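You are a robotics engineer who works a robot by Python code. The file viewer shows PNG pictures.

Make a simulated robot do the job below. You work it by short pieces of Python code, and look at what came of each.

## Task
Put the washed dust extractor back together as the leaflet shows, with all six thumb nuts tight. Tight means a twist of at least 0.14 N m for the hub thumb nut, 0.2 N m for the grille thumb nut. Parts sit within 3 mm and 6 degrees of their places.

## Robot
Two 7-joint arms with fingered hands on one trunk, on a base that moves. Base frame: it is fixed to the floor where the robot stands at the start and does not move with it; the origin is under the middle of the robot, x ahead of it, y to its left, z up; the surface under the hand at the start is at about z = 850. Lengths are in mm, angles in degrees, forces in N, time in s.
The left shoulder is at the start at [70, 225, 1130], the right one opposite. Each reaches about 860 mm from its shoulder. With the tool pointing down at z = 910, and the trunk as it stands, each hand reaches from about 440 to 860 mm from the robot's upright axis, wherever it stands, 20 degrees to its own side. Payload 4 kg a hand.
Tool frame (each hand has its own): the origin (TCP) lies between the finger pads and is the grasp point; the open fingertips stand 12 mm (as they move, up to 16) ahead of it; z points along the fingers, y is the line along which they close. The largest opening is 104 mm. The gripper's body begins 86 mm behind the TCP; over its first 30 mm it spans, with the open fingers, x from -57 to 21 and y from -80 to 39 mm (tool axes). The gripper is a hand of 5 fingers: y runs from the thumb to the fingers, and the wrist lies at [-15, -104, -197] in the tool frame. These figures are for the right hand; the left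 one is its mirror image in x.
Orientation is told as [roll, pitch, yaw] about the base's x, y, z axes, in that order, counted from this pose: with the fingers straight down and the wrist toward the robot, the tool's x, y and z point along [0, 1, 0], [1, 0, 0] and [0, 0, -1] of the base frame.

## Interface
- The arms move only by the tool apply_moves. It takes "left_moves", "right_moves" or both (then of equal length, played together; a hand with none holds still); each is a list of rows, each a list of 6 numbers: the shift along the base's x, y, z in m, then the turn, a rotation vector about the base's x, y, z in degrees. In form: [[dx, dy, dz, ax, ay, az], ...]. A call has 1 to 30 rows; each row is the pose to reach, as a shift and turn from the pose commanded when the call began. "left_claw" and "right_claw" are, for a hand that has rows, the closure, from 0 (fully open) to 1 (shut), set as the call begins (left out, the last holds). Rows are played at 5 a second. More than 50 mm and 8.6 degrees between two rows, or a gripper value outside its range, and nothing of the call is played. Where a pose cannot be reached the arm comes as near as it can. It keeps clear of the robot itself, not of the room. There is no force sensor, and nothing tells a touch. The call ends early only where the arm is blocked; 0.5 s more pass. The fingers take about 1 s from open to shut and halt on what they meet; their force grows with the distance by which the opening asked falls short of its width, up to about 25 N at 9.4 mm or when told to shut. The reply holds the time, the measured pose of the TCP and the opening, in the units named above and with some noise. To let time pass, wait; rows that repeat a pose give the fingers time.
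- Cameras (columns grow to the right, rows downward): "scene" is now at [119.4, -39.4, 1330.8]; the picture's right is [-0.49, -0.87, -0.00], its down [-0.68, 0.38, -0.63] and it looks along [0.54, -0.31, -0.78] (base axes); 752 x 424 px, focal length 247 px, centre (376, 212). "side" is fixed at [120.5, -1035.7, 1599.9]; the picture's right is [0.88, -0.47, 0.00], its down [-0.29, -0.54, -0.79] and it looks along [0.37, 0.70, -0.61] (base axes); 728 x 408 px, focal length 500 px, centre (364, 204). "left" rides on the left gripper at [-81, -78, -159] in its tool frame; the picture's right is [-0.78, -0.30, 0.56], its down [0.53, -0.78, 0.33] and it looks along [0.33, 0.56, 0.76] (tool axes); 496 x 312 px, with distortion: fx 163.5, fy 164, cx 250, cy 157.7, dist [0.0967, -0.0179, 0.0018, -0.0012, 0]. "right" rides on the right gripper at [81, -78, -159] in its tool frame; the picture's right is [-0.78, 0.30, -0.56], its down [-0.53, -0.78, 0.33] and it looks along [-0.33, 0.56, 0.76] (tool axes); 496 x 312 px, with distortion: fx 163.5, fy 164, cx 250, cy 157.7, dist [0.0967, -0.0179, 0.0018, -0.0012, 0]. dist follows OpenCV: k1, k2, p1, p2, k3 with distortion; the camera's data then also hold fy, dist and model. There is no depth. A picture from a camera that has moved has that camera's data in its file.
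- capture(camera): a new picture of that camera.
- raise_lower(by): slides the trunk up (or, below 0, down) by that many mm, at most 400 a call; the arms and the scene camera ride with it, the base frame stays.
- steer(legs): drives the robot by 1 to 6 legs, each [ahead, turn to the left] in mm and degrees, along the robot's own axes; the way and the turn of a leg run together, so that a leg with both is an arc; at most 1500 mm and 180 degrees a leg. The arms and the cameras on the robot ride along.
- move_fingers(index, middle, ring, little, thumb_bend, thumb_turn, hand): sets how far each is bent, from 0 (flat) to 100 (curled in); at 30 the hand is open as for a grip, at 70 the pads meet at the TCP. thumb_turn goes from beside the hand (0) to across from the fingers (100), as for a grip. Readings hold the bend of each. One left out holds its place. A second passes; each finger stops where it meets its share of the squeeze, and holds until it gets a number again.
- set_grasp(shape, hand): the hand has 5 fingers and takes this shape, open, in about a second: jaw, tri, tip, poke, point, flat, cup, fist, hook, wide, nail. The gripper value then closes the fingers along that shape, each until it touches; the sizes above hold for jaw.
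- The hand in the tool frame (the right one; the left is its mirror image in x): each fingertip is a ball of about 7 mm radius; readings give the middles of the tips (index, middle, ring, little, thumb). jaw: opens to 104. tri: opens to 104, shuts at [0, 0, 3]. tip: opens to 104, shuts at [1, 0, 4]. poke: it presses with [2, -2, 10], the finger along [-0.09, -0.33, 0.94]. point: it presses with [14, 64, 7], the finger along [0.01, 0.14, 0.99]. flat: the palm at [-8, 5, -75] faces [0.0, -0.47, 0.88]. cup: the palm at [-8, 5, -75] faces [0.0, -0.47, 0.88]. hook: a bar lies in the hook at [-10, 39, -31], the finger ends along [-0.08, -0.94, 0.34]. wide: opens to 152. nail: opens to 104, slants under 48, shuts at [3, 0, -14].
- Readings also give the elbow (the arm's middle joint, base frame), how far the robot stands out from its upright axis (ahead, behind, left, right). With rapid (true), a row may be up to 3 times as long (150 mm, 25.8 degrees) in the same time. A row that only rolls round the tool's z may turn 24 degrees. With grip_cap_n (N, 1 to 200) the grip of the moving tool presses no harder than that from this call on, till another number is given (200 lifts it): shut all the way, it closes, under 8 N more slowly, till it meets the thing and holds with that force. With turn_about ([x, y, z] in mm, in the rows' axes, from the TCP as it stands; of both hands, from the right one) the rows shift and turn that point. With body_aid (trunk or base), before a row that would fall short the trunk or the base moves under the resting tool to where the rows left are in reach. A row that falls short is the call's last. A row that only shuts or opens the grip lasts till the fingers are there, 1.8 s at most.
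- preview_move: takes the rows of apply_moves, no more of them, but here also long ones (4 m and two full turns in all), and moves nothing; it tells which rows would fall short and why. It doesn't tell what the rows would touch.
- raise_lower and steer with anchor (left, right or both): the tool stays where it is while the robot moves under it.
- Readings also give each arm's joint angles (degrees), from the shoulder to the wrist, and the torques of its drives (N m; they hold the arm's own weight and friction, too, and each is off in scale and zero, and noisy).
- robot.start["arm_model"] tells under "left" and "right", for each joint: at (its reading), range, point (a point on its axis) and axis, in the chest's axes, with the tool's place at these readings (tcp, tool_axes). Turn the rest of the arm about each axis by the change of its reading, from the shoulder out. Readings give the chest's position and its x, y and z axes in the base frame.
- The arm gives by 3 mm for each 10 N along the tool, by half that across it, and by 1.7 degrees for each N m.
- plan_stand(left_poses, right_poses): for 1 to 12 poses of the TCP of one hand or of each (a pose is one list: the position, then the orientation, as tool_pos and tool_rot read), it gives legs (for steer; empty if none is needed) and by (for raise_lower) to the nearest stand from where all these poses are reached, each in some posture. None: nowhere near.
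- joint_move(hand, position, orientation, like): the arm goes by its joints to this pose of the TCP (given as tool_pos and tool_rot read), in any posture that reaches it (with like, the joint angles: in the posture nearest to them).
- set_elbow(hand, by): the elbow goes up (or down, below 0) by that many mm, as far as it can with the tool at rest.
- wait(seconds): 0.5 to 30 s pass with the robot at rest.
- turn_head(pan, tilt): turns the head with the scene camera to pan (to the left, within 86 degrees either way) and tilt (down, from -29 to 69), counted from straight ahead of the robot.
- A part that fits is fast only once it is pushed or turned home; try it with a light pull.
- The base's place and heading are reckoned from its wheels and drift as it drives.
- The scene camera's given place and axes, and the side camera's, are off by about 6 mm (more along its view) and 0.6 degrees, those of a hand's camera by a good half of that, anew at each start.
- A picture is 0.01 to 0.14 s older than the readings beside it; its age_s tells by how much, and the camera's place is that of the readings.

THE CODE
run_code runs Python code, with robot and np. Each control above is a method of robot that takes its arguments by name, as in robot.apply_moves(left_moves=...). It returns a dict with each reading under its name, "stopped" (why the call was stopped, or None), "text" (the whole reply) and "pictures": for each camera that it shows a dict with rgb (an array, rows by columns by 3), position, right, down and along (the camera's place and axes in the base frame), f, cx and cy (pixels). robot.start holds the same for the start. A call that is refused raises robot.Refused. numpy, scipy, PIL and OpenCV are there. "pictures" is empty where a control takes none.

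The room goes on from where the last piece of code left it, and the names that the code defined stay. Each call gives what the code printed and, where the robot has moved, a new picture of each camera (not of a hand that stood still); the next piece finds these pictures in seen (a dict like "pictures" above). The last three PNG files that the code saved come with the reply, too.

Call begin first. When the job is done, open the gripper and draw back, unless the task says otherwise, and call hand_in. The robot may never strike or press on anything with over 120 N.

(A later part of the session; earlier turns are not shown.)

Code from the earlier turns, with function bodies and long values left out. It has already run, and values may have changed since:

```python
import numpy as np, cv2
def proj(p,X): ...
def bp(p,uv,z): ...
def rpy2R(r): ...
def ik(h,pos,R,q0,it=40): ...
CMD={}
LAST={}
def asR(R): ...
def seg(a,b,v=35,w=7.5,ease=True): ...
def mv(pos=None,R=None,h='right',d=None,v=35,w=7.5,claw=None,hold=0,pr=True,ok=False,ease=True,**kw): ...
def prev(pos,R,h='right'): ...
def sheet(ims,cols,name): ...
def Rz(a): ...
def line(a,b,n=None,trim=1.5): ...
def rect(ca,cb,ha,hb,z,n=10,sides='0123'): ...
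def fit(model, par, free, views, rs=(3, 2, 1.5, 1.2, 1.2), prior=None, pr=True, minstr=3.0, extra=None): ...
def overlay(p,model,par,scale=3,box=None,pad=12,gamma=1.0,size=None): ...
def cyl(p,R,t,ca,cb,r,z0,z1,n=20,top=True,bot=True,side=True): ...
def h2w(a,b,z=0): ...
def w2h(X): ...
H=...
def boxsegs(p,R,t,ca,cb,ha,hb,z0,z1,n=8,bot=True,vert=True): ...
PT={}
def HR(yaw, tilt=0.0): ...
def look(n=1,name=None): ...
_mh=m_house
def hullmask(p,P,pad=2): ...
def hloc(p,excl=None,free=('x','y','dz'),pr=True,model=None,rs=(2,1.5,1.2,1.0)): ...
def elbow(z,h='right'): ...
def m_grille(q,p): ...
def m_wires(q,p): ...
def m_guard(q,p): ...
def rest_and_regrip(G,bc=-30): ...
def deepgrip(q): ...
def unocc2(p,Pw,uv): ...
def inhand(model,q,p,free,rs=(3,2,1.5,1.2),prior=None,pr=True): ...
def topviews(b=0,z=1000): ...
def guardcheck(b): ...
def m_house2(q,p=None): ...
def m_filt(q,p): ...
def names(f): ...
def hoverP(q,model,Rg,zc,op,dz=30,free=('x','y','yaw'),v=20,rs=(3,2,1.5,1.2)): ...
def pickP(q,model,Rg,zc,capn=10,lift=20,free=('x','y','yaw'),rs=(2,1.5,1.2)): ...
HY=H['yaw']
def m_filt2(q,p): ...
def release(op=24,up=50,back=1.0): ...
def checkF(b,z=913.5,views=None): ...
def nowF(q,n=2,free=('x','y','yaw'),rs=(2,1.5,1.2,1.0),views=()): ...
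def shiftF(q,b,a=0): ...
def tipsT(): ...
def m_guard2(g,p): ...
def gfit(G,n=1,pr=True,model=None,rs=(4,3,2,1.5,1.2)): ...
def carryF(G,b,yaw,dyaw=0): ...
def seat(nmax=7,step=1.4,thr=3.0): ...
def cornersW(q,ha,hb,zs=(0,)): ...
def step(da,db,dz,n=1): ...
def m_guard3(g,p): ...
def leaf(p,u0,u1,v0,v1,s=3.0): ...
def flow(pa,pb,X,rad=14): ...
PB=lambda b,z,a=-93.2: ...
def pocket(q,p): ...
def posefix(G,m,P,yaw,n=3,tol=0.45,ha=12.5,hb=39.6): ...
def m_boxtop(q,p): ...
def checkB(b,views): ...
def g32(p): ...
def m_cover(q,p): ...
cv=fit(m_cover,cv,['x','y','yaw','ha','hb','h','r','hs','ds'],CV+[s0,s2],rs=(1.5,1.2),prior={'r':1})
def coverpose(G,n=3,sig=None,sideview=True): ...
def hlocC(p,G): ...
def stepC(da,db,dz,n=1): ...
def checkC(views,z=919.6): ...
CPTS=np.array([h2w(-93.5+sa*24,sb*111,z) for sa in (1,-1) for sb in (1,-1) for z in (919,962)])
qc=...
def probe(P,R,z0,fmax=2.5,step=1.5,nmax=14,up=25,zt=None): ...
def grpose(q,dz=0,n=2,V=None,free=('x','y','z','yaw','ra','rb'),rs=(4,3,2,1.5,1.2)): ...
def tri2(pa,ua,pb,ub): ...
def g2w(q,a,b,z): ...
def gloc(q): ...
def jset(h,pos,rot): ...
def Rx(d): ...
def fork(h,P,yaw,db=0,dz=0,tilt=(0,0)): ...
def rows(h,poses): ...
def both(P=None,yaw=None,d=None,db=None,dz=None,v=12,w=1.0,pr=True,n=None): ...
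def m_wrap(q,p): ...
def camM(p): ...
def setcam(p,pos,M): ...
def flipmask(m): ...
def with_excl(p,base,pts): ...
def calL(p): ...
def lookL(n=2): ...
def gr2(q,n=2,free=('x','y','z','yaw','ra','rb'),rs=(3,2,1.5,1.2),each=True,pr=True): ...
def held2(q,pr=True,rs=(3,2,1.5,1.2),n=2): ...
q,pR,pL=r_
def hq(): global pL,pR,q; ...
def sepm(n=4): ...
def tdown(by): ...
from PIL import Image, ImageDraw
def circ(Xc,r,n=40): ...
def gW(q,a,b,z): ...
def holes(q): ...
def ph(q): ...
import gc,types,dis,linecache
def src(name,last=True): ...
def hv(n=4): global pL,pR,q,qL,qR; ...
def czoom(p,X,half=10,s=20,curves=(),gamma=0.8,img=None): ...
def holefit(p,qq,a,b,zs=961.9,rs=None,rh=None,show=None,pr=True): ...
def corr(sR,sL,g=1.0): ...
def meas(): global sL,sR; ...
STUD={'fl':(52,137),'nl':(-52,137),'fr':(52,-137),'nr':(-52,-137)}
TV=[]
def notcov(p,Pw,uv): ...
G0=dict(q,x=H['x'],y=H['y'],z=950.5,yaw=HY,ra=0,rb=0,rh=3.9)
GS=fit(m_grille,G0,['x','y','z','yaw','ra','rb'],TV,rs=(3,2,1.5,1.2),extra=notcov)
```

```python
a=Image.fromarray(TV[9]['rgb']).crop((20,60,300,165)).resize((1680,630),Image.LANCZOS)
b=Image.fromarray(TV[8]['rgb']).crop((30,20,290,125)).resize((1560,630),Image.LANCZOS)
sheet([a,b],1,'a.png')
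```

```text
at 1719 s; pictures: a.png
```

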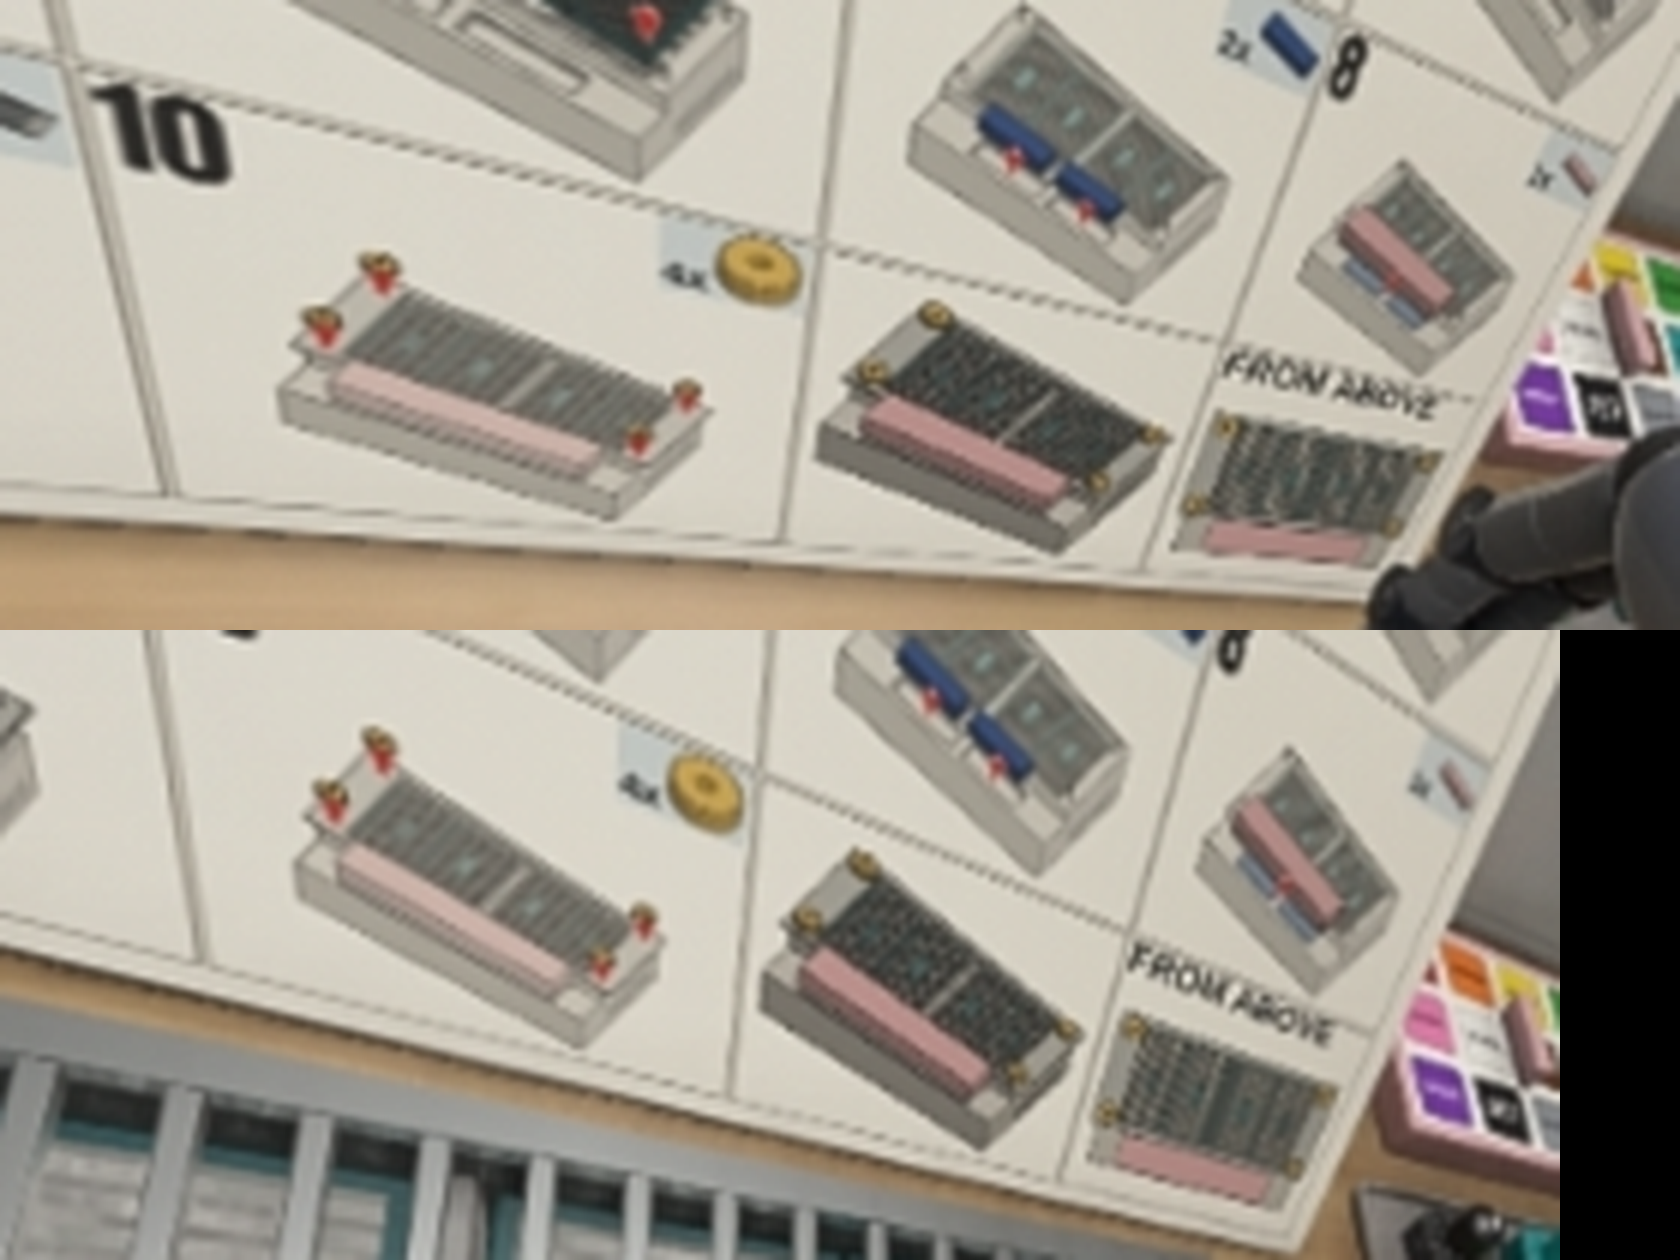

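```python
print(src('checkC')[-1][0],src('checkC')[-1][1]); print(src('cyl')[-1][1]); print(src('_mh')[-1][1] if src('_mh') else _mh); print(src('boxsegs')[-1][1]); print(src('rect')[-1][1])
print({k:{kk:round(float(vv),1) for kk,vv in PT[k].items() if np.isscalar(vv)} for k in PT if 'c' in k})
print(np.round([w2h(c) for c in CPTS],1))
```

```text
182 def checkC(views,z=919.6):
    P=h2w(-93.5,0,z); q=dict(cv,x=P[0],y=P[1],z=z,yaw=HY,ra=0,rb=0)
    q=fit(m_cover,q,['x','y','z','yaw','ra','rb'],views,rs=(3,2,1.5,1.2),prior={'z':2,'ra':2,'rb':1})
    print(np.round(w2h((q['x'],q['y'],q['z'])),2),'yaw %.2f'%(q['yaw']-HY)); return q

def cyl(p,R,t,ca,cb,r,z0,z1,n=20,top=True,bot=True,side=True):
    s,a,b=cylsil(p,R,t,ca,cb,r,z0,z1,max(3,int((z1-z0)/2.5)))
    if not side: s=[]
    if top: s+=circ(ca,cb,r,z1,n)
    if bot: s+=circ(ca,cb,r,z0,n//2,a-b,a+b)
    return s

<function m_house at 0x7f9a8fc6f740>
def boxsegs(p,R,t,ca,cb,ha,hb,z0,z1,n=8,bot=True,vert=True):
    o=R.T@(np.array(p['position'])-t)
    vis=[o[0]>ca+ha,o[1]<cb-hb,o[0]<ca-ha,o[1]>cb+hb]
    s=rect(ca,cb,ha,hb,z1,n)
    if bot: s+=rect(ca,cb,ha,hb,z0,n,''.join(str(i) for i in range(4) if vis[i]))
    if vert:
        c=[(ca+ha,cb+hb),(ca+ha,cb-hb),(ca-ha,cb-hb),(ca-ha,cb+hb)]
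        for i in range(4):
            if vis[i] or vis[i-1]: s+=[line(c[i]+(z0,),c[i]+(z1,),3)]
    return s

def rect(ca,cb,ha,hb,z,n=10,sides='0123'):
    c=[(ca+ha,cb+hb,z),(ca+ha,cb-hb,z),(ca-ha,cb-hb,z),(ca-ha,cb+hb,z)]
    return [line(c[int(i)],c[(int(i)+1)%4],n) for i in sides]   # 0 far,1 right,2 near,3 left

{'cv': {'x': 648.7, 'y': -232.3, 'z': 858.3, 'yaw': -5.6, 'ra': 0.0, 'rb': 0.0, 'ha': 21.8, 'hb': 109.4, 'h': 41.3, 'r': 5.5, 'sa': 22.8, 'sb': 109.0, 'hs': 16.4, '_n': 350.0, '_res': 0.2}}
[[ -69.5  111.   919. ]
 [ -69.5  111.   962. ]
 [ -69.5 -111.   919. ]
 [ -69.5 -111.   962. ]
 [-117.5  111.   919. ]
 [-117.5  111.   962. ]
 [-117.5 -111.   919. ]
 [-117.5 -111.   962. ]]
at 1719 s; pictures: none, as the robot has not moved
```

```python
CV=checkC(TV)
def m_top(q,p):
    R=Rz(q['yaw']); t=np.array([q['x'],q['y'],q.get('dz',0)])
    ga,gb=GREL[:2]; zt=GREL[2]
    s=boxsegs(p,R,t,ga,gb,69.09,156.34,zt-4.7,zt,40,bot=False,vert=False)
    s+=rect(ga,gb,58,124.14,zt,20,'13')
    for nm,(a,b) in STUD.items():
        if nm not in DONE: s+=cyl(p,R,t,a,b,2.9,zt+1,961.0,8,top=False,bot=False)
    s+=[line((-H['fa'],H['kb'],H['zk']),(-H['fa'],-H['kb'],H['zk']),20)]
    for sg in(1,-1): s+=[line((-H['fa'],sg*H['kb'],H['zk']),(-H['oa'],sg*H['kb'],H['zk']),8)]
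    boxes=[((-116.5,-109.4,919.7),(-72,109.4,962.5)),((-68.5,-155.8,945.4),(68.5,155.8,zt-0.3))]
    for nm in DONE:
        a,b=STUD[nm]; boxes.append(((a-13,b-13,zt+0.2),(a+13,b+13,zt+14)))
    return R,t,s,boxes
GREL=[-0.2,-0.1,949.8]; DONE=[]
TVl=[hloc(v,model=m_top) for v in TV]
CV=checkC(TVl)
sheet([overlay(v,m_cover,CV,size=560,gamma=0.9) for v in (TVl[0],TVl[4],TVl[5],TVl[6],TVl[7],TVl[8])],3,'a.png')
```

```text
x=356.40(0.06) y=-494.95(0.06) z=921.51(0.10) yaw=-8.40(0.02) ra=1.20(0.08) rb=3.48(0.15) n 540 res 0.40
[-94.8   0.4 921.5] yaw 0.67
hloc [0.19, 0.29, -0.88] dyaw 0.00 n 109 res 0.18
hloc [-0.3, -0.06, -0.12] dyaw 0.00 n 98 res 0.12
hloc [-0.24, 0.21, -0.43] dyaw 0.00 n 91 res 0.12
hloc [-0.2, 0.57, 0.09] dyaw 0.00 n 95 res 0.17
hloc [0.14, 0.33, -0.02] dyaw 0.00 n 53 res 0.26
hloc [-0.34, 0.41, -0.18] dyaw 0.00 n 60 res 0.12
hloc [0.23, 0.33, -0.69] dyaw 0.00 n 138 res 0.17
hloc [0.29, -0.09, -0.74] dyaw 0.00 n 125 res 0.16
hloc [0.56, -1.07, -0.6] dyaw 0.00 n 124 res 0.16
hloc [-0.24, 0.25, 0.71] dyaw 0.00 n 86 res 0.14
hloc [0.26, -0.97, -0.05] dyaw 0.00 n 136 res 0.15
x=356.25(0.06) y=-495.53(0.05) z=923.61(0.10) yaw=-8.75(0.03) ra=-0.71(0.07) rb=2.12(0.14) n 513 res 0.35
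[-94.8  -0.2 923.6] yaw 0.32
at 1719 s; pictures: a.png
```

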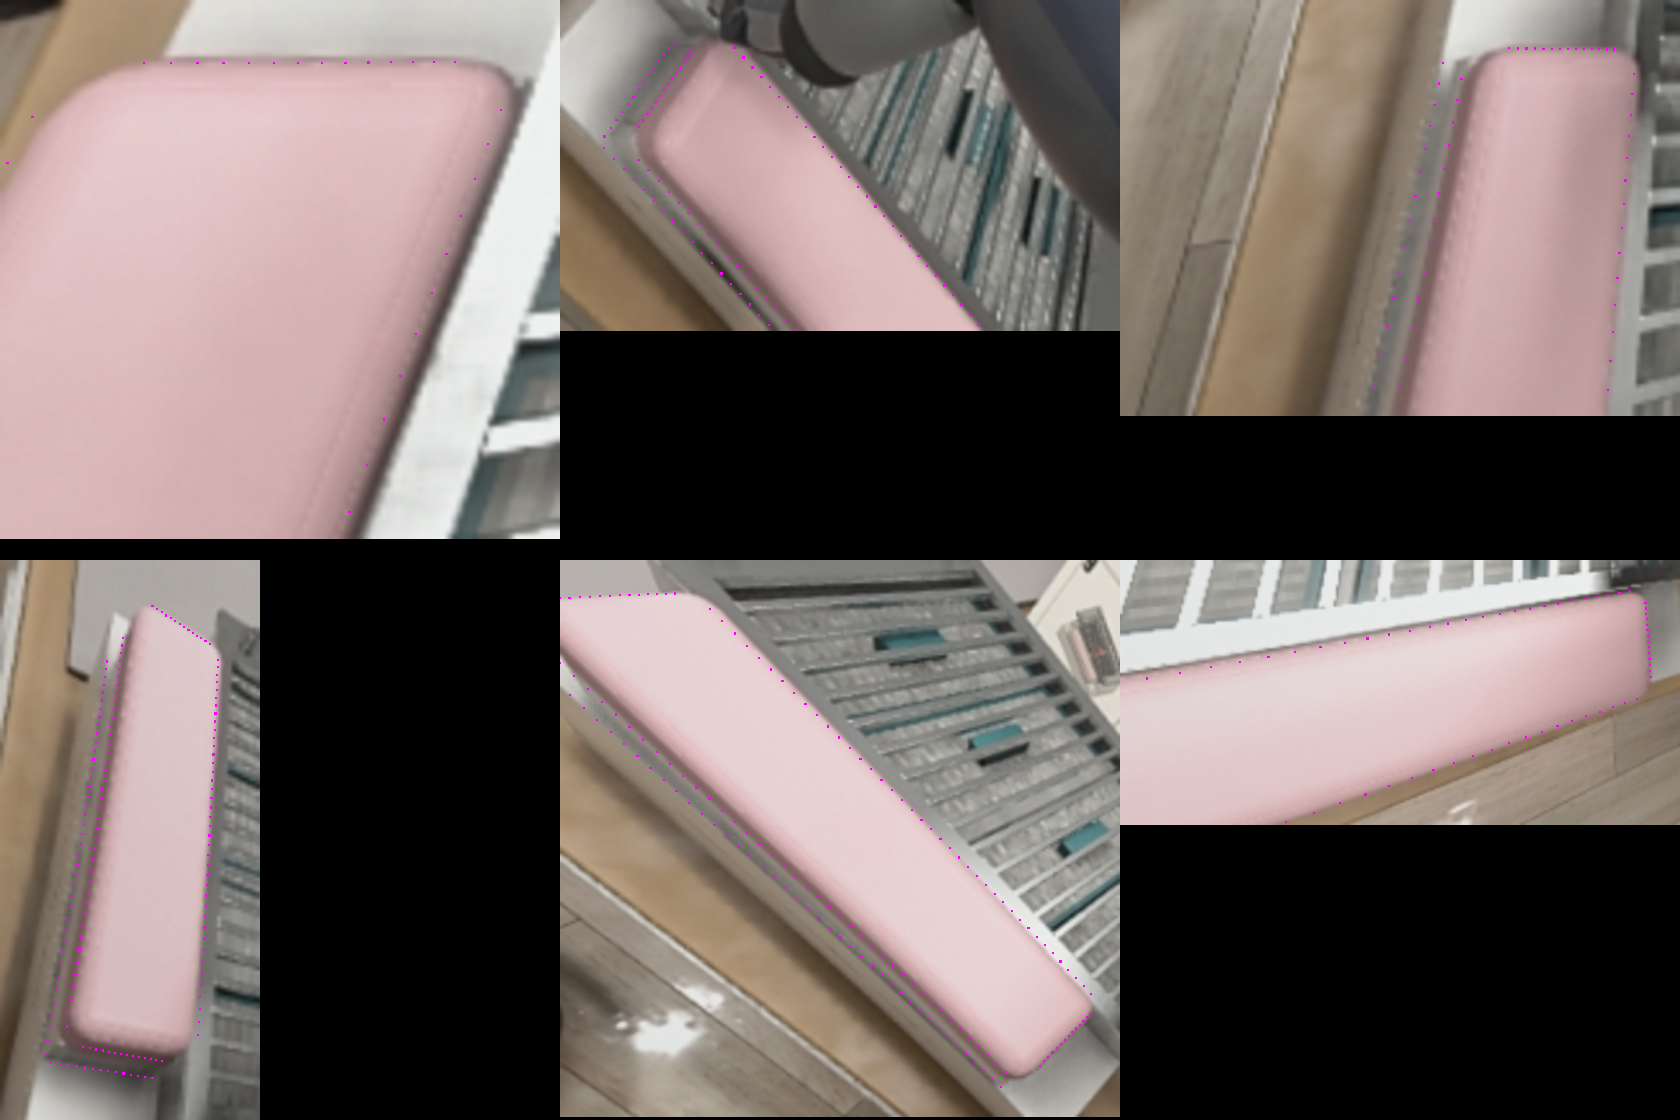

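```python
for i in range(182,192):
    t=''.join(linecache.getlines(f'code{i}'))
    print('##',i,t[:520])
print(src('edgefind')[-1][1])
```

```text
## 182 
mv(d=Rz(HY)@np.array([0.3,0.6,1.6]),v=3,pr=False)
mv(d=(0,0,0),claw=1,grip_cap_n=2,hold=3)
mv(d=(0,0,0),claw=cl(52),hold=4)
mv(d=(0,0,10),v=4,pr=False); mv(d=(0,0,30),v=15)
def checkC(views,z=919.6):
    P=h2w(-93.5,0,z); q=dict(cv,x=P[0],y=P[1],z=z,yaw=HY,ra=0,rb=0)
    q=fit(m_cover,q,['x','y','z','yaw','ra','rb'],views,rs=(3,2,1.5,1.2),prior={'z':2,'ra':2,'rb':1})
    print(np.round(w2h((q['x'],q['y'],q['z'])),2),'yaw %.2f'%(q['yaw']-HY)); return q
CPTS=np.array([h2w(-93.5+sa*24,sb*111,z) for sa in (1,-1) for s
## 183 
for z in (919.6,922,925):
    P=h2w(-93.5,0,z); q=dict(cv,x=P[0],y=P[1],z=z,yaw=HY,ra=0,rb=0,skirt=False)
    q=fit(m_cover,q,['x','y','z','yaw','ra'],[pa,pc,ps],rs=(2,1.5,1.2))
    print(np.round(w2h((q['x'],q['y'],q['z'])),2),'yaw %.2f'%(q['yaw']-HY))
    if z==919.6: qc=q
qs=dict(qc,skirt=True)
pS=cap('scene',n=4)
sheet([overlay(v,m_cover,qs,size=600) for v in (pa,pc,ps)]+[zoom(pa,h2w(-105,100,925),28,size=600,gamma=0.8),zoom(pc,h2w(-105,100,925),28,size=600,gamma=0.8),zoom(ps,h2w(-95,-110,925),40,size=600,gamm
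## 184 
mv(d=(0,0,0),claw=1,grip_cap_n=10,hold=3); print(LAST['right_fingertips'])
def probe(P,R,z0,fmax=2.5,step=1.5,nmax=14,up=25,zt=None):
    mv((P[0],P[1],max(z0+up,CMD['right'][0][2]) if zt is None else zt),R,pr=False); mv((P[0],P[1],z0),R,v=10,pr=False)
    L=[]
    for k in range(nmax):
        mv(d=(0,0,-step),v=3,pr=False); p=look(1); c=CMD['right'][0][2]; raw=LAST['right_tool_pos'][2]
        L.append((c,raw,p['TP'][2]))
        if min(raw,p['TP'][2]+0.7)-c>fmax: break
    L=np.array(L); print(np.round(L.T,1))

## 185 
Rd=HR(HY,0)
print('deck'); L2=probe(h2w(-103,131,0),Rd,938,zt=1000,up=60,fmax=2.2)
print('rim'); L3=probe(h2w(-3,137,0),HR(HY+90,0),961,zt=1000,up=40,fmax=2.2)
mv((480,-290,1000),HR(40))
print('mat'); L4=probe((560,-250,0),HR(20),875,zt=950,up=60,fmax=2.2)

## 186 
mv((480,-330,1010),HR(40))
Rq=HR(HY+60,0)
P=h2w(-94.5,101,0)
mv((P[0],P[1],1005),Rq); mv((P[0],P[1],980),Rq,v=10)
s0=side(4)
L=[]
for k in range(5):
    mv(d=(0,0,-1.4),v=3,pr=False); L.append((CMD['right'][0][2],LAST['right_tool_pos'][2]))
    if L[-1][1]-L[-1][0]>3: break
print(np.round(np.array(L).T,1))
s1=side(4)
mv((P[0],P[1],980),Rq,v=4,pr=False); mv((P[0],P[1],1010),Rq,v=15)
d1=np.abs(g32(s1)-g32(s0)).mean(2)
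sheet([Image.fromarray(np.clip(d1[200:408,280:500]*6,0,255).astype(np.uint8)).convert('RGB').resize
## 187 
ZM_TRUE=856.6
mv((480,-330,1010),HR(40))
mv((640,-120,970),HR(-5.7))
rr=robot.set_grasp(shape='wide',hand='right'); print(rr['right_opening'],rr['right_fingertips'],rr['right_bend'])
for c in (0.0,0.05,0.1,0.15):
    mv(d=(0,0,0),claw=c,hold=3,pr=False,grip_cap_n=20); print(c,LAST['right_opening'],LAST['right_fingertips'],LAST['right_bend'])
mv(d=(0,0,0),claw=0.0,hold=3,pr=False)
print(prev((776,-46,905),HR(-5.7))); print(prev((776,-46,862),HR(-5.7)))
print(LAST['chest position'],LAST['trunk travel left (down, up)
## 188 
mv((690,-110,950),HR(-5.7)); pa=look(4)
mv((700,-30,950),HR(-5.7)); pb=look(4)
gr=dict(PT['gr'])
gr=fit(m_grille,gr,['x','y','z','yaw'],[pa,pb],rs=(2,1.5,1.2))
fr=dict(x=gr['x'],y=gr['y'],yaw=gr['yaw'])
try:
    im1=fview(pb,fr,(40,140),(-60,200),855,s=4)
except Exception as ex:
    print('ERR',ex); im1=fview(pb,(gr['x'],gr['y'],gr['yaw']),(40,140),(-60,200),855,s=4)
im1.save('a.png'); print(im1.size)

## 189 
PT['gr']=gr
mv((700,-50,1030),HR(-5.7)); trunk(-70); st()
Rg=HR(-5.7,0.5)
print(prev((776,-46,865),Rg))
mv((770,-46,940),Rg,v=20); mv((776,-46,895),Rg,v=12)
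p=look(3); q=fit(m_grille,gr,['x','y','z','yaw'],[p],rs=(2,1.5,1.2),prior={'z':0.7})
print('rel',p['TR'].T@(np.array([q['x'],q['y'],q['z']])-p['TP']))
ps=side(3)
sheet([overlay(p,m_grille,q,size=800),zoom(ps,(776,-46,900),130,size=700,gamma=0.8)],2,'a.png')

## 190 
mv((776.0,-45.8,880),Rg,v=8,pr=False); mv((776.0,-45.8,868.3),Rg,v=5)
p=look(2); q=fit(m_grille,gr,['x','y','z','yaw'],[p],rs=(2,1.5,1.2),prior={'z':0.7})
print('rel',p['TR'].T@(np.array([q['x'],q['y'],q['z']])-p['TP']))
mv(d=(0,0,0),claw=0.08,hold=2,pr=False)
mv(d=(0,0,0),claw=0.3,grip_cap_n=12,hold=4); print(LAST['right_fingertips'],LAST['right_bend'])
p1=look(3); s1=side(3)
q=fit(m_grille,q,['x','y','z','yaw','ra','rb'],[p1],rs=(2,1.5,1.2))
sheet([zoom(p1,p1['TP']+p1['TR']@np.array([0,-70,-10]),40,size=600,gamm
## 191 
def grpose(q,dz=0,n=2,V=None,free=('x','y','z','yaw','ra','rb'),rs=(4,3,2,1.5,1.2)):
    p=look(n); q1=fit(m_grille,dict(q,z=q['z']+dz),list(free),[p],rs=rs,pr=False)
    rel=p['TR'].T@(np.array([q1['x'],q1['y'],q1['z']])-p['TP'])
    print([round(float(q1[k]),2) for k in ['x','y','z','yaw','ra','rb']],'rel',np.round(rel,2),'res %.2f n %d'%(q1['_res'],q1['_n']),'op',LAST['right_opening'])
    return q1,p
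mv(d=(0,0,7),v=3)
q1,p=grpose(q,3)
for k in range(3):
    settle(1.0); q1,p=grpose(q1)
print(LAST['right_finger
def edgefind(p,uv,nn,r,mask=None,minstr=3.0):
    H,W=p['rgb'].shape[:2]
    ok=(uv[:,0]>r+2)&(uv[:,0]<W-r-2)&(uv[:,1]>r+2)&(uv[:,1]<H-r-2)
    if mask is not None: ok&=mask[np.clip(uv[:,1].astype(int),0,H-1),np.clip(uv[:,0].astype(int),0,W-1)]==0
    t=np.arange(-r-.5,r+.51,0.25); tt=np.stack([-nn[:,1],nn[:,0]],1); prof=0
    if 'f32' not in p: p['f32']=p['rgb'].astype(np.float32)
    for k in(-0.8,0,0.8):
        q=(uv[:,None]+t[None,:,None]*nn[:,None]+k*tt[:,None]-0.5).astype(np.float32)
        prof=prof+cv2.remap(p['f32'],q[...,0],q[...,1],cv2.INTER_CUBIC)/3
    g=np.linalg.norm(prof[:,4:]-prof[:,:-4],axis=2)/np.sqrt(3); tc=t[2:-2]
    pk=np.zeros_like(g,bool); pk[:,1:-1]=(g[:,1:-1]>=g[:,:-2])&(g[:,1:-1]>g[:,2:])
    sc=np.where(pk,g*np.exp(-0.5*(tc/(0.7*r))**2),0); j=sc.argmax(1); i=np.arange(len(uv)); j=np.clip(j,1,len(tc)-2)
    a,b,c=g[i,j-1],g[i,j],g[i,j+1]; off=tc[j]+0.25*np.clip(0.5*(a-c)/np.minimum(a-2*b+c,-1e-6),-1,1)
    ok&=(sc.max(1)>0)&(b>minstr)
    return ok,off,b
at 1719 s; pictures: none, as the robot has not moved
```

```python
def pinkview(v):
    w=dict(v); f=v['rgb'].astype(np.float32); s=f.sum(2)+30
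    pk=np.clip(((f[...,0]-f[...,1])-0.9*np.maximum(f[...,1]-f[...,2],0))/s*3*1000,0,110)
    w['f32']=np.repeat(pk[...,None],3,2).astype(np.float32); w['rgb']=np.clip(w['f32']*2.2,0,255).astype(np.uint8); return w
PV=[pinkview(v) for v in TVl]
for z0 in (919.6,924):
    P=h2w(-94.5,0,z0); c0=dict(cv,x=P[0],y=P[1],z=z0,yaw=HY,ra=0,rb=0,skirt=False)
    c1=fit(m_cover,c0,['x','y','z','yaw','ra','ha','hb','hs'],PV,rs=(4,3,2,1.5),minstr=8); print(np.round(w2h((c1['x'],c1['y'],c1['z'])),2),'yaw',c1['yaw']-HY,'top',c1['z']+c1['h'])
sheet([overlay(v,m_cover,c1,size=560) for v in (PV[0],PV[4],PV[5],PV[6],PV[7],PV[8])],3,'a.png')
```

```text
x=356.93(0.03) y=-495.72(0.06) z=923.42(0.16) yaw=-9.63(0.03) ra=0.17(0.09) ha=23.49(0.05) hb=110.20(0.07) hs=23.34(0.35) n 417 res 0.36
[-94.1  -0.3 923.4] yaw -0.5614413870514081 top 964.9485007664412
x=356.93(0.03) y=-495.72(0.06) z=923.38(0.16) yaw=-9.64(0.03) ra=0.14(0.09) ha=23.52(0.05) hb=110.20(0.07) hs=23.53(0.35) n 415 res 0.37
[-94.1  -0.3 923.4] yaw -0.5707638564018467 top 964.9101141209516
at 1719 s; pictures: a.png
```

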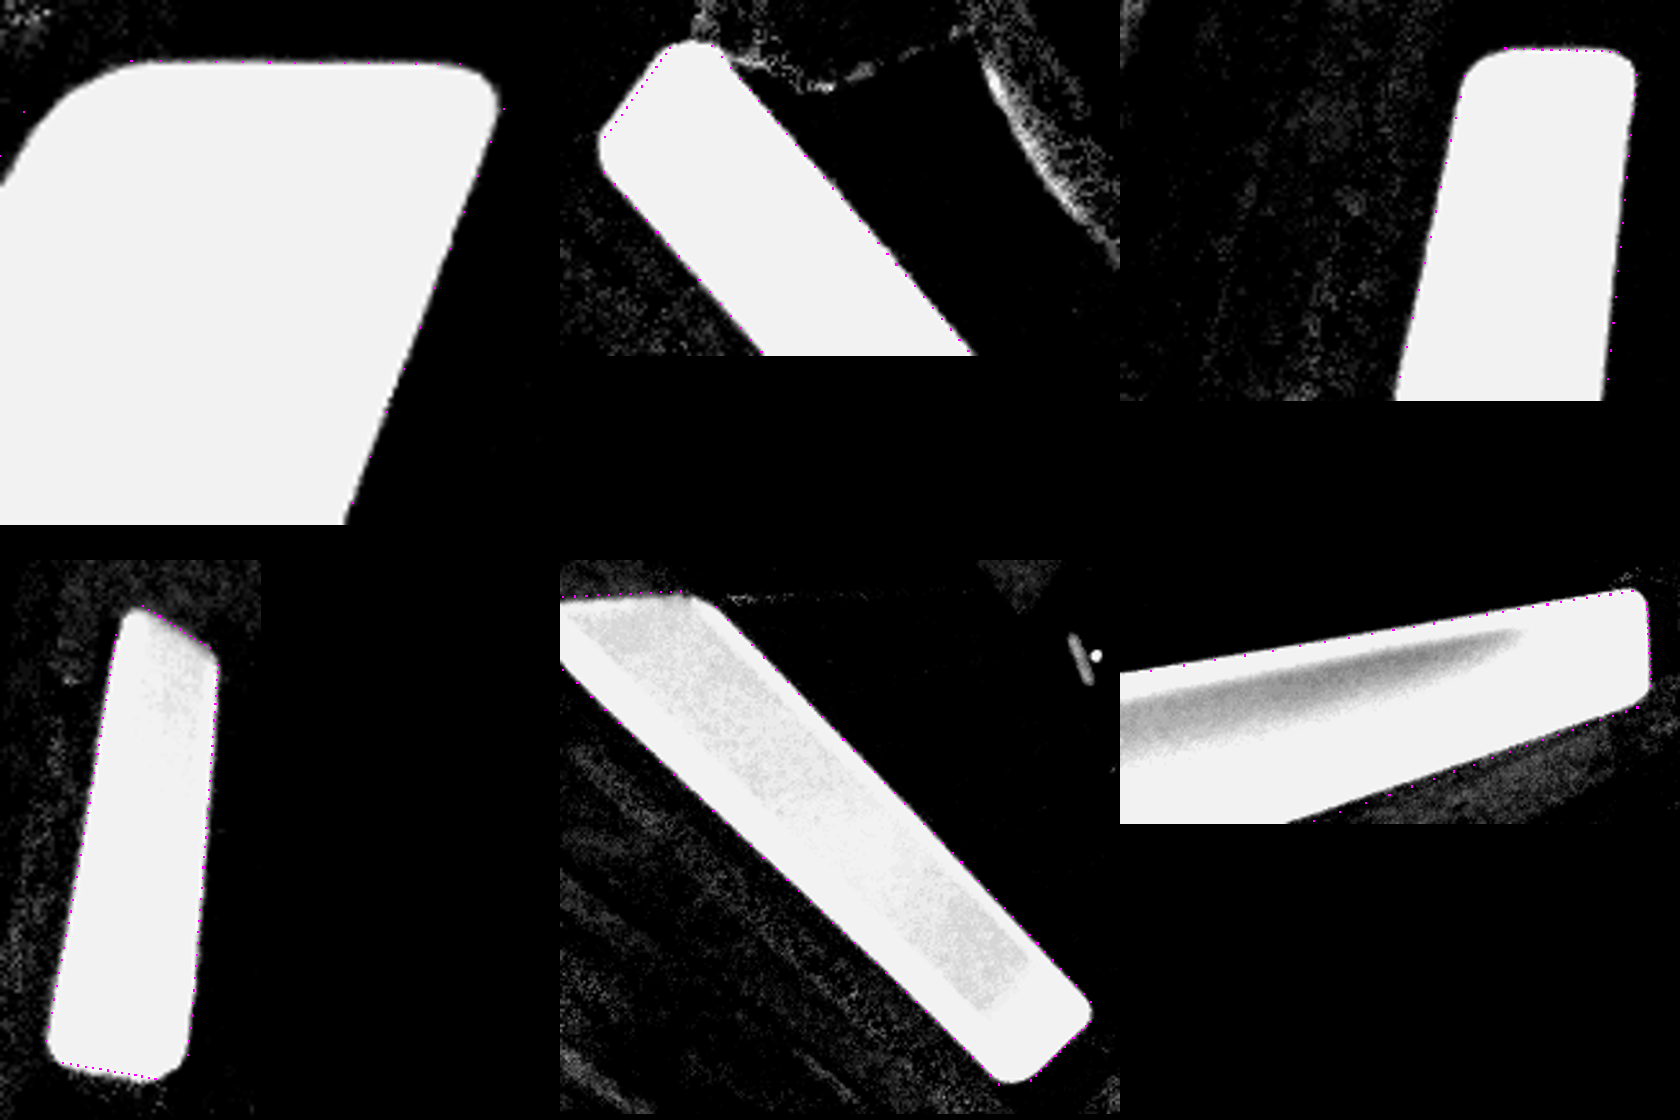

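```python
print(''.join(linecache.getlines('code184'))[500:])
for n_ in ('L1','L2','L3','L4'):
    if n_ in globals(): print(n_,np.round(np.array(globals()[n_]).T,1))
print({k:round(float(v),2) for k,v in qc.items() if np.isscalar(v)})
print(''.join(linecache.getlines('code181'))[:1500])
```

```text
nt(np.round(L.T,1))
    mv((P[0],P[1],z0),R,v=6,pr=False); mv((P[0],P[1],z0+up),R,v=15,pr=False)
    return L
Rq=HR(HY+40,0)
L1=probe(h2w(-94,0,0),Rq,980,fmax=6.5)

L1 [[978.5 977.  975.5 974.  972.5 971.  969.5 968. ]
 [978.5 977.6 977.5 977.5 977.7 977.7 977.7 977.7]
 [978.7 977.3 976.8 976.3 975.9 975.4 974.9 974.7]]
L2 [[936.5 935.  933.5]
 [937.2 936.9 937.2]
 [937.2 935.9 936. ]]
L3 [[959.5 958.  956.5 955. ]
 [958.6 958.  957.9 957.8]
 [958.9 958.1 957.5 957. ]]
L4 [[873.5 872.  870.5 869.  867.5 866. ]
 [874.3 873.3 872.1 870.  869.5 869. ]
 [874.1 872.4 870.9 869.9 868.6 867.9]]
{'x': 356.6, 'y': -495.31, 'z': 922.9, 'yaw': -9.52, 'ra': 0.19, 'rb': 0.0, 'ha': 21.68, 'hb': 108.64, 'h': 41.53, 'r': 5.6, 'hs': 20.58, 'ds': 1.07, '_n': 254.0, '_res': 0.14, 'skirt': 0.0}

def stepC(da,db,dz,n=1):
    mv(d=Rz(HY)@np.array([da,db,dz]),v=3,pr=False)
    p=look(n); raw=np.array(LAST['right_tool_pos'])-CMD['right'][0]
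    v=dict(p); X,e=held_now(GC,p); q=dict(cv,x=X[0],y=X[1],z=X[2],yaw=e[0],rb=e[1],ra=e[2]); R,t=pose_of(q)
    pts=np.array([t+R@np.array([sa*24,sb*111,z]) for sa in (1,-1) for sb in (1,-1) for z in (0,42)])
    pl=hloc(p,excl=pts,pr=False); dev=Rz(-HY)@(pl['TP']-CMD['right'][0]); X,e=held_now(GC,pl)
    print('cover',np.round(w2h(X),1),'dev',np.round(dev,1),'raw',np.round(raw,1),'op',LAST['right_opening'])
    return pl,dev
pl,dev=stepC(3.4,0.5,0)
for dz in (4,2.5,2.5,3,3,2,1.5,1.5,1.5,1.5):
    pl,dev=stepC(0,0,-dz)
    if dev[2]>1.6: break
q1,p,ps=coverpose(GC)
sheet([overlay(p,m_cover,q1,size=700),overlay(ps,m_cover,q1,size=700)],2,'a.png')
at 1719 s; pictures: none, as the robot has not moved
```

```python
print(src('ik')[-1][1]); print(src('prev')[-1][1])
v0=TV[0]; RC_=v0['TR'].T@camM(v0); TC_=v0['TR'].T@(v0['position']-v0['TP'])
def fakeview(TP,TR): return setcam(v0,TP+TR@TC_,TR@RC_)
# hand envelope as spheres (tool frame): centre, radius
SPH=[((0,0,0),32),((-15,0,-45),62),((-15,-15,-95),62),((-15,-60,-145),52),((-15,-104,-197),55),((81,-78,-159),32),((40,-80,-165),25)]
def clearance(TP,TR):
    m=1e9
    for c,r in SPH:
        X=TP+TR@np.array(c,float); h=w2h(X)
        d=np.linalg.norm(np.maximum([h[0]-70,0,0],0)+np.maximum([-119-h[0],0,0],0)+[0,max(abs(h[1])-157,0),max(h[2]-965,0)])-r
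        m=min(m,d,h[2]-r-900)
    return m
ch=np.array(LAST['chest position']); cands=[]
rng=np.random.default_rng(0)
for i in range(6000):
    rp=[rng.uniform(-70,70),rng.uniform(-85,-20),rng.uniform(-50,30)]; TR=rpy2R(rp)
    cam=h2w(rng.uniform(-260,-170),rng.uniform(-190,190),rng.uniform(935,955)); TP=cam-TR@TC_
    if clearance(TP,TR)<20: continue
    b=np.clip(w2h(cam)[1],-95,95); T=np.array([h2w(-116,b+d,z) for d in(-25,25) for z in(915,930)])
    uv=proj(fakeview(TP,TR),T)
    if (uv<12).any() or (uv[:,0]>484).any() or (uv[:,1]>300).any(): continue
    if v0['mask'][uv[:,1].astype(int),uv[:,0].astype(int)].any(): continue
    cands.append((np.linalg.norm(cam-T.mean(0)),TP,rp,cam))
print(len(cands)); cands.sort(key=lambda c:c[0]); n=0
for d,TP,rp,cam in cands[:150]:
    qq,e=ik('right',TP-ch,rpy2R(rp),(0,50,0,110,30,-40,0),60)
    rg=np.array(robot.start['arm_model']['right']['range']); mg=np.min(np.minimum(qq-rg[:,0],rg[:,1]-qq))
    if e<0.5 and mg>8:
        print(round(d),np.round(TP),np.round(rp),np.round(w2h(cam)),np.round(qq),round(clearance(TP,rpy2R(rp)))); n+=1
        if n>14: break
```

```text
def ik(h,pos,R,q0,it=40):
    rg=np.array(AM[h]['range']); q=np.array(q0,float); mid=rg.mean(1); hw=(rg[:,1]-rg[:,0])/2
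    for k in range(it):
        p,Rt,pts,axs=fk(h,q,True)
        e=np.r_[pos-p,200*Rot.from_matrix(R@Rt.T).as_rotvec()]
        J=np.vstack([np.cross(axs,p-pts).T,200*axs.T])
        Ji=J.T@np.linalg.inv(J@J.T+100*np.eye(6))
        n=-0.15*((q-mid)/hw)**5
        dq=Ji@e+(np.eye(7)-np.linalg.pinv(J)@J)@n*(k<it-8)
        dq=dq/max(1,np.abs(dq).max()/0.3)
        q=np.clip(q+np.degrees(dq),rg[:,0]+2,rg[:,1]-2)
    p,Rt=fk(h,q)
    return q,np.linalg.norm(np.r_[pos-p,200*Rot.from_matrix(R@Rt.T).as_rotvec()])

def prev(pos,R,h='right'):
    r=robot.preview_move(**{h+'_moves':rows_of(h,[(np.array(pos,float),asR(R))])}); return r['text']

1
at 1719 s; pictures: none, as the robot has not moved
```

```python
for v,uvs in ((TV[5],[(165,185),(160,260)]),(TV[6],[(152,60),(128,280)])):
    print([np.round(w2h(bp(v,np.array([u],float),855.3)[0])) for u in uvs])
def clearance(TP,TR):
    m=1e9
    for c,r in SPH:
        X=TP+TR@np.array(c,float); h=w2h(X)
        d=np.linalg.norm([max(h[0]-70,-119-h[0],0),max(abs(h[1])-157,0),max(h[2]-965,0)])-r
        d2=np.linalg.norm([max(-165-h[0],0),max(h[2]-(890 if h[1]<-170 else 870),0)])-r
        m=min(m,d,d2)
    return m
cands=[]
for i in range(40000):
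    rp=[rng.uniform(-80,80),rng.uniform(-85,-10),rng.uniform(-70,30)]; TR=rpy2R(rp)
    cam=h2w(rng.uniform(-290,-160),rng.uniform(-220,190),rng.uniform(935,965)); TP=cam-TR@TC_
    b=np.clip(w2h(cam)[1],-95,95); T=np.array([h2w(-116,b+d,z) for d in(-20,20) for z in(915,930)])
    uv=proj(fakeview(TP,TR),T)
    if (uv<10).any() or (uv[:,0]>486).any() or (uv[:,1]>302).any(): continue
    if v0['mask'][uv[:,1].astype(int),uv[:,0].astype(int)].any(): continue
    if clearance(TP,TR)<15: continue
    cands.append((np.linalg.norm(cam-T.mean(0)),TP,rp,cam))
print(len(cands)); cands.sort(key=lambda c:c[0]); n=0; GOOD=[]
for d,TP,rp,cam in cands[:400]:
    qq,e=ik('right',TP-ch+[0,0,100],rpy2R(rp),(0,50,0,110,30,-40,0),40)
    mg=np.min(np.minimum(qq-rg[:,0],rg[:,1]-qq)) if 'rg' in globals() else 99
    if e<0.5 and mg>8:
        print(n,round(d),np.round(TP),np.round(rp),np.round(w2h(cam)),np.round(qq),round(clearance(TP,rpy2R(rp)))); n+=1; GOOD.append((TP,rp,qq))
        if n>11: break
```

```text
[array([-123.,  167.,  855.]), array([-107.,   63.,  855.])]
[array([-189.,  138.,  855.]), array([-138., -228.,  855.])]
330
0 137 [ 294. -709. 1010.] [-70. -48.  26.] [-253.  -94.  937.] [-46.  27.  59. 101.   4.  21.   9.] 29
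1 140 [ 300. -712.  984.] [-56. -51.  18.] [-255.  -93.  937.] [-49.  31.  56.  98.   8.  21.  16.] 16
2 140 [ 332. -728.  979.] [-45. -44.  20.] [-246. -126.  965.] [-55.  43.  57.  90.  -8.  24.  41.] 23
3 141 [ 328. -468. 1033.] [-70. -76.  29.] [-232.  168.  953.] [-33. -12.  40. 133.   2.  22.  -3.] 30
4 146 [ 324. -721.  990.] [-46. -54.  22.] [-255. -125.  958.] [-50.  40.  56.  87.  -2.  33.  38.] 25
5 149 [ 340. -510. 1014.] [-58. -49.  25.] [-259.   99.  964.] [-48.  14.  45. 134.   3.   2.   3.] 16
6 149 [ 304. -689. 1005.] [-52. -59.  20.] [-261.  -78.  956.] [-49.  30.  57. 100.   8.  26.  24.] 18
7 149 [ 302. -711.  982.] [-35. -62.   6.] [-262.  -95.  954.] [-50.  33.  55.  94.  11.  27.  30.] 20
8 151 [ 322. -746.  948.] [-26. -58.   8.] [-256. -150.  939.] [-48.  45.  50.  74.   3.  40.  45.] 21
9 152 [ 311. -640. 1021.] [-62. -50.  26.] [-262.  -31.  964.] [-52.  25.  57. 114.   8.  15.  12.] 24
10 153 [ 335. -710.  969.] [ 28. -72. -33.] [-260. -135.  952.] [-44.  46.  42.  70.  20.  53.  53.] 17
11 153 [ 356. -718.  960.] [-10. -70.  10.] [-249. -170.  939.] [-41.  57.  33.  56.  19.  66.  50.] 23
at 1719 s; pictures: none, as the robot has not moved
```

```python
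def pathclear(pos,R):
    return min(clearance(a,b) for a,b in seg(CMD['right'],(np.array(pos,float),asR(R)),10,3,False))
mv((400,-660,1080),HR(-10),v=25); elbow(1130); print(LAST['chest position'])
TPg,rpg,_=GOOD[0]
P1=TPg+[0,0,110]; print(pathclear(P1,rpg), prev(P1,rpy2R(rpg))[:300])
```

```text
r pos [ 399.  -658.4 1079.9] rot [0.2, 0.0, -10.0] dev [-1.   1.6 -0.1] [ 0.2 -0.   0. ] open 36.1 q [-38, 69, 55, 88, 79, -67, -10] 
elbow [60.9, -510.7, 1132.5] r pos [ 399.9 -659.9 1081.2] rot [0.2, 0.0, -10.1] dev [-0.1  0.1  1.2] [ 0.2 -0.  -0.1] open 36.1 q [-9, 58, 47, 88, 63, -84, -16] 
[1.5, -0.1, 1298.8]
84.56136234430969 every row is in reach
right fingertips at the last pose, as now bent (base frame): [[316.0, -699.0, 1132.0], [307.0, -710.0, 1144.0], [242.0, -686.0, 1143.0], [232.0, -689.0, 1150.0], [280.0, -719.0, 1100.0]]
at 1722 s; pictures: scene, right, side
```

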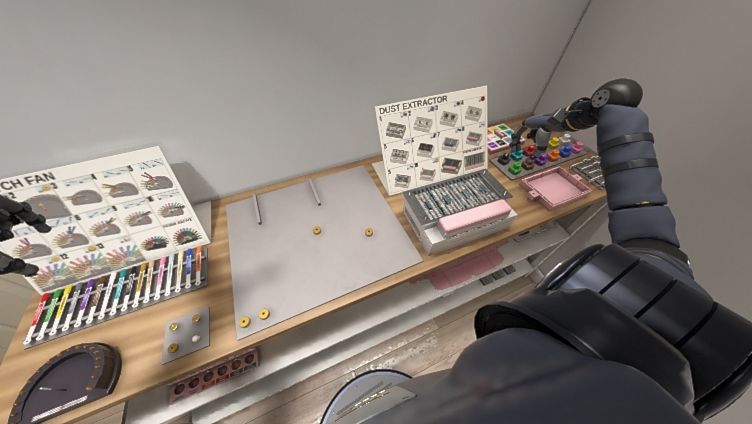

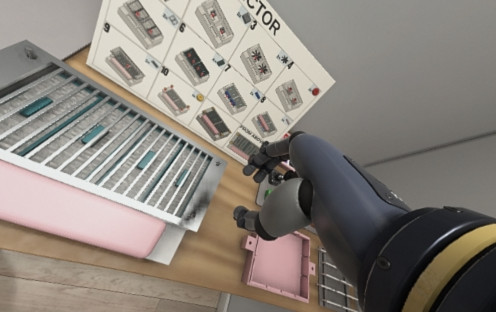

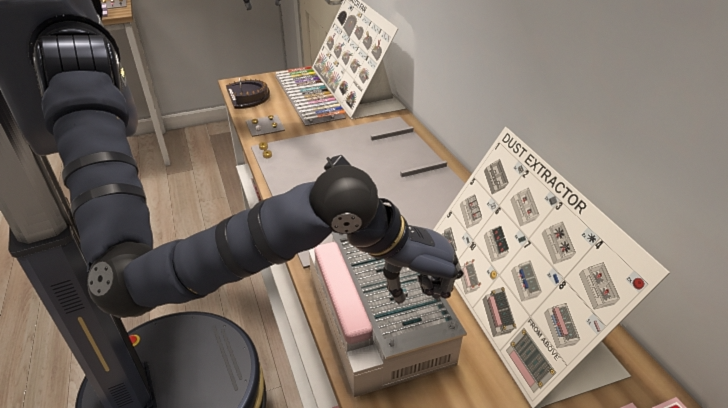

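```python
mv(P1,rpy2R(rpg),v=25,w=6); print(LAST['right_elbow'],LAST['chest position'])
mv(d=(0,0,-50),v=20); print(LAST['right_elbow'],LAST['chest position'],prev(TPg,rpy2R(rpg))[:200])
```

```text
r pos [ 294.4 -708.8 1119.7] rot [-70.5, -48.2, 26.5] dev [ 0.5  0.1 -0.7] [ 0.  -0.2 -0. ] open 36.1 q [-11, 14, 78, 102, 104, -45, -113] 
[12.0, -323.9, 988.8] [0.9, 0.2, 1301.0]
 r pos [ 293.8 -708.6 1070.4] rot [-70.5, -48.2, 26.5] dev [-0.1  0.3 -0. ] [ 0.  -0.2 -0. ] open 36.1 q [-8, 11, 79, 96, 108, -50, -124] 
[33.9, -307.7, 982.7] [1.0, 0.2, 1301.0] every row is in reach
right fingertips at the last pose, as now bent (base frame): [[316.0, -699.0, 1022.0], [307.0, -710.0, 1034.0], [242.0, -686.0, 1033.0], [232.0, -689.0, 1040.0], [280.0, -719.0,
at 1727 s; pictures: scene, right, side
```

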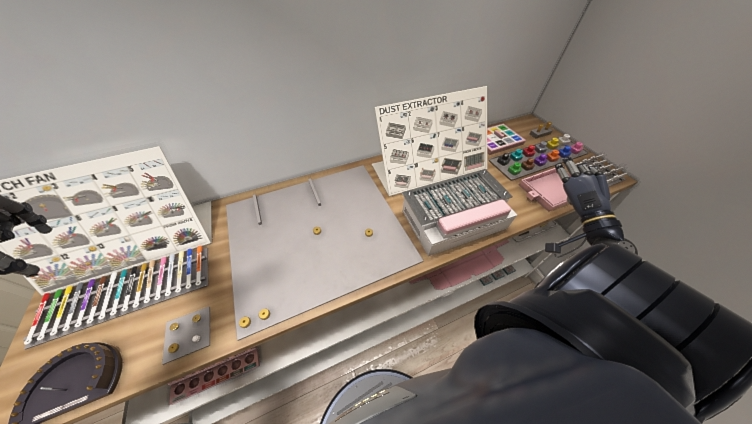

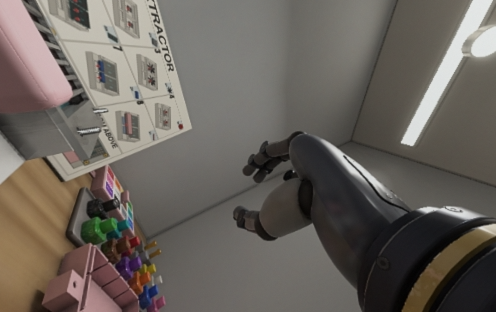

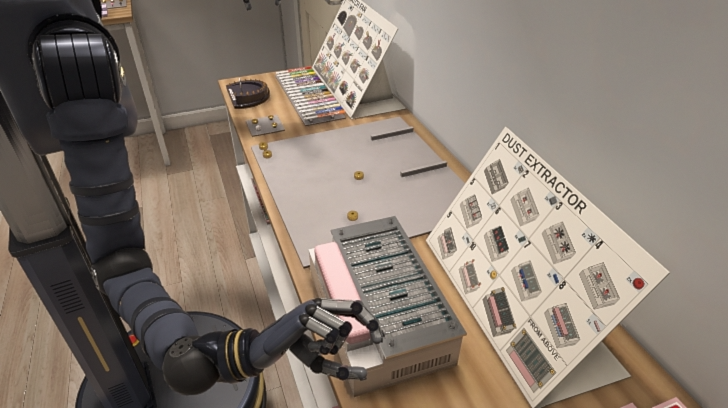

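```python
mv(TPg,rpy2R(rpg),v=15); LV=[look(6)]
mv(d=Rz(HY)@[0,-25,-8],v=10); LV.append(look(6))
sheet([Image.fromarray((255*(v['rgb']/255.)**0.6).astype(np.uint8)).crop((0,0,170,170)).resize((850,850),Image.BICUBIC).rotate(90) for v in LV],2,'a.png')
```

```text
r pos [ 295.8 -709.  1010.3] rot [-70.5, -48.2, 26.5] dev [ 1.9 -0.1 -0.1] [ 0.  -0.2 -0. ] open 36.1 q [-4, 9, 81, 86, 111, -56, -136] 
 r pos [ 291.1 -734.6 1003.6] rot [-70.5, -48.2, 26.5] dev [ 1.2 -1.   1.2] [ 0.  -0.2 -0. ] open 36.1 q [-3, 14, 82, 79, 112, -58, -138]
at 1730 s; pictures: scene, right, side, a.png
```

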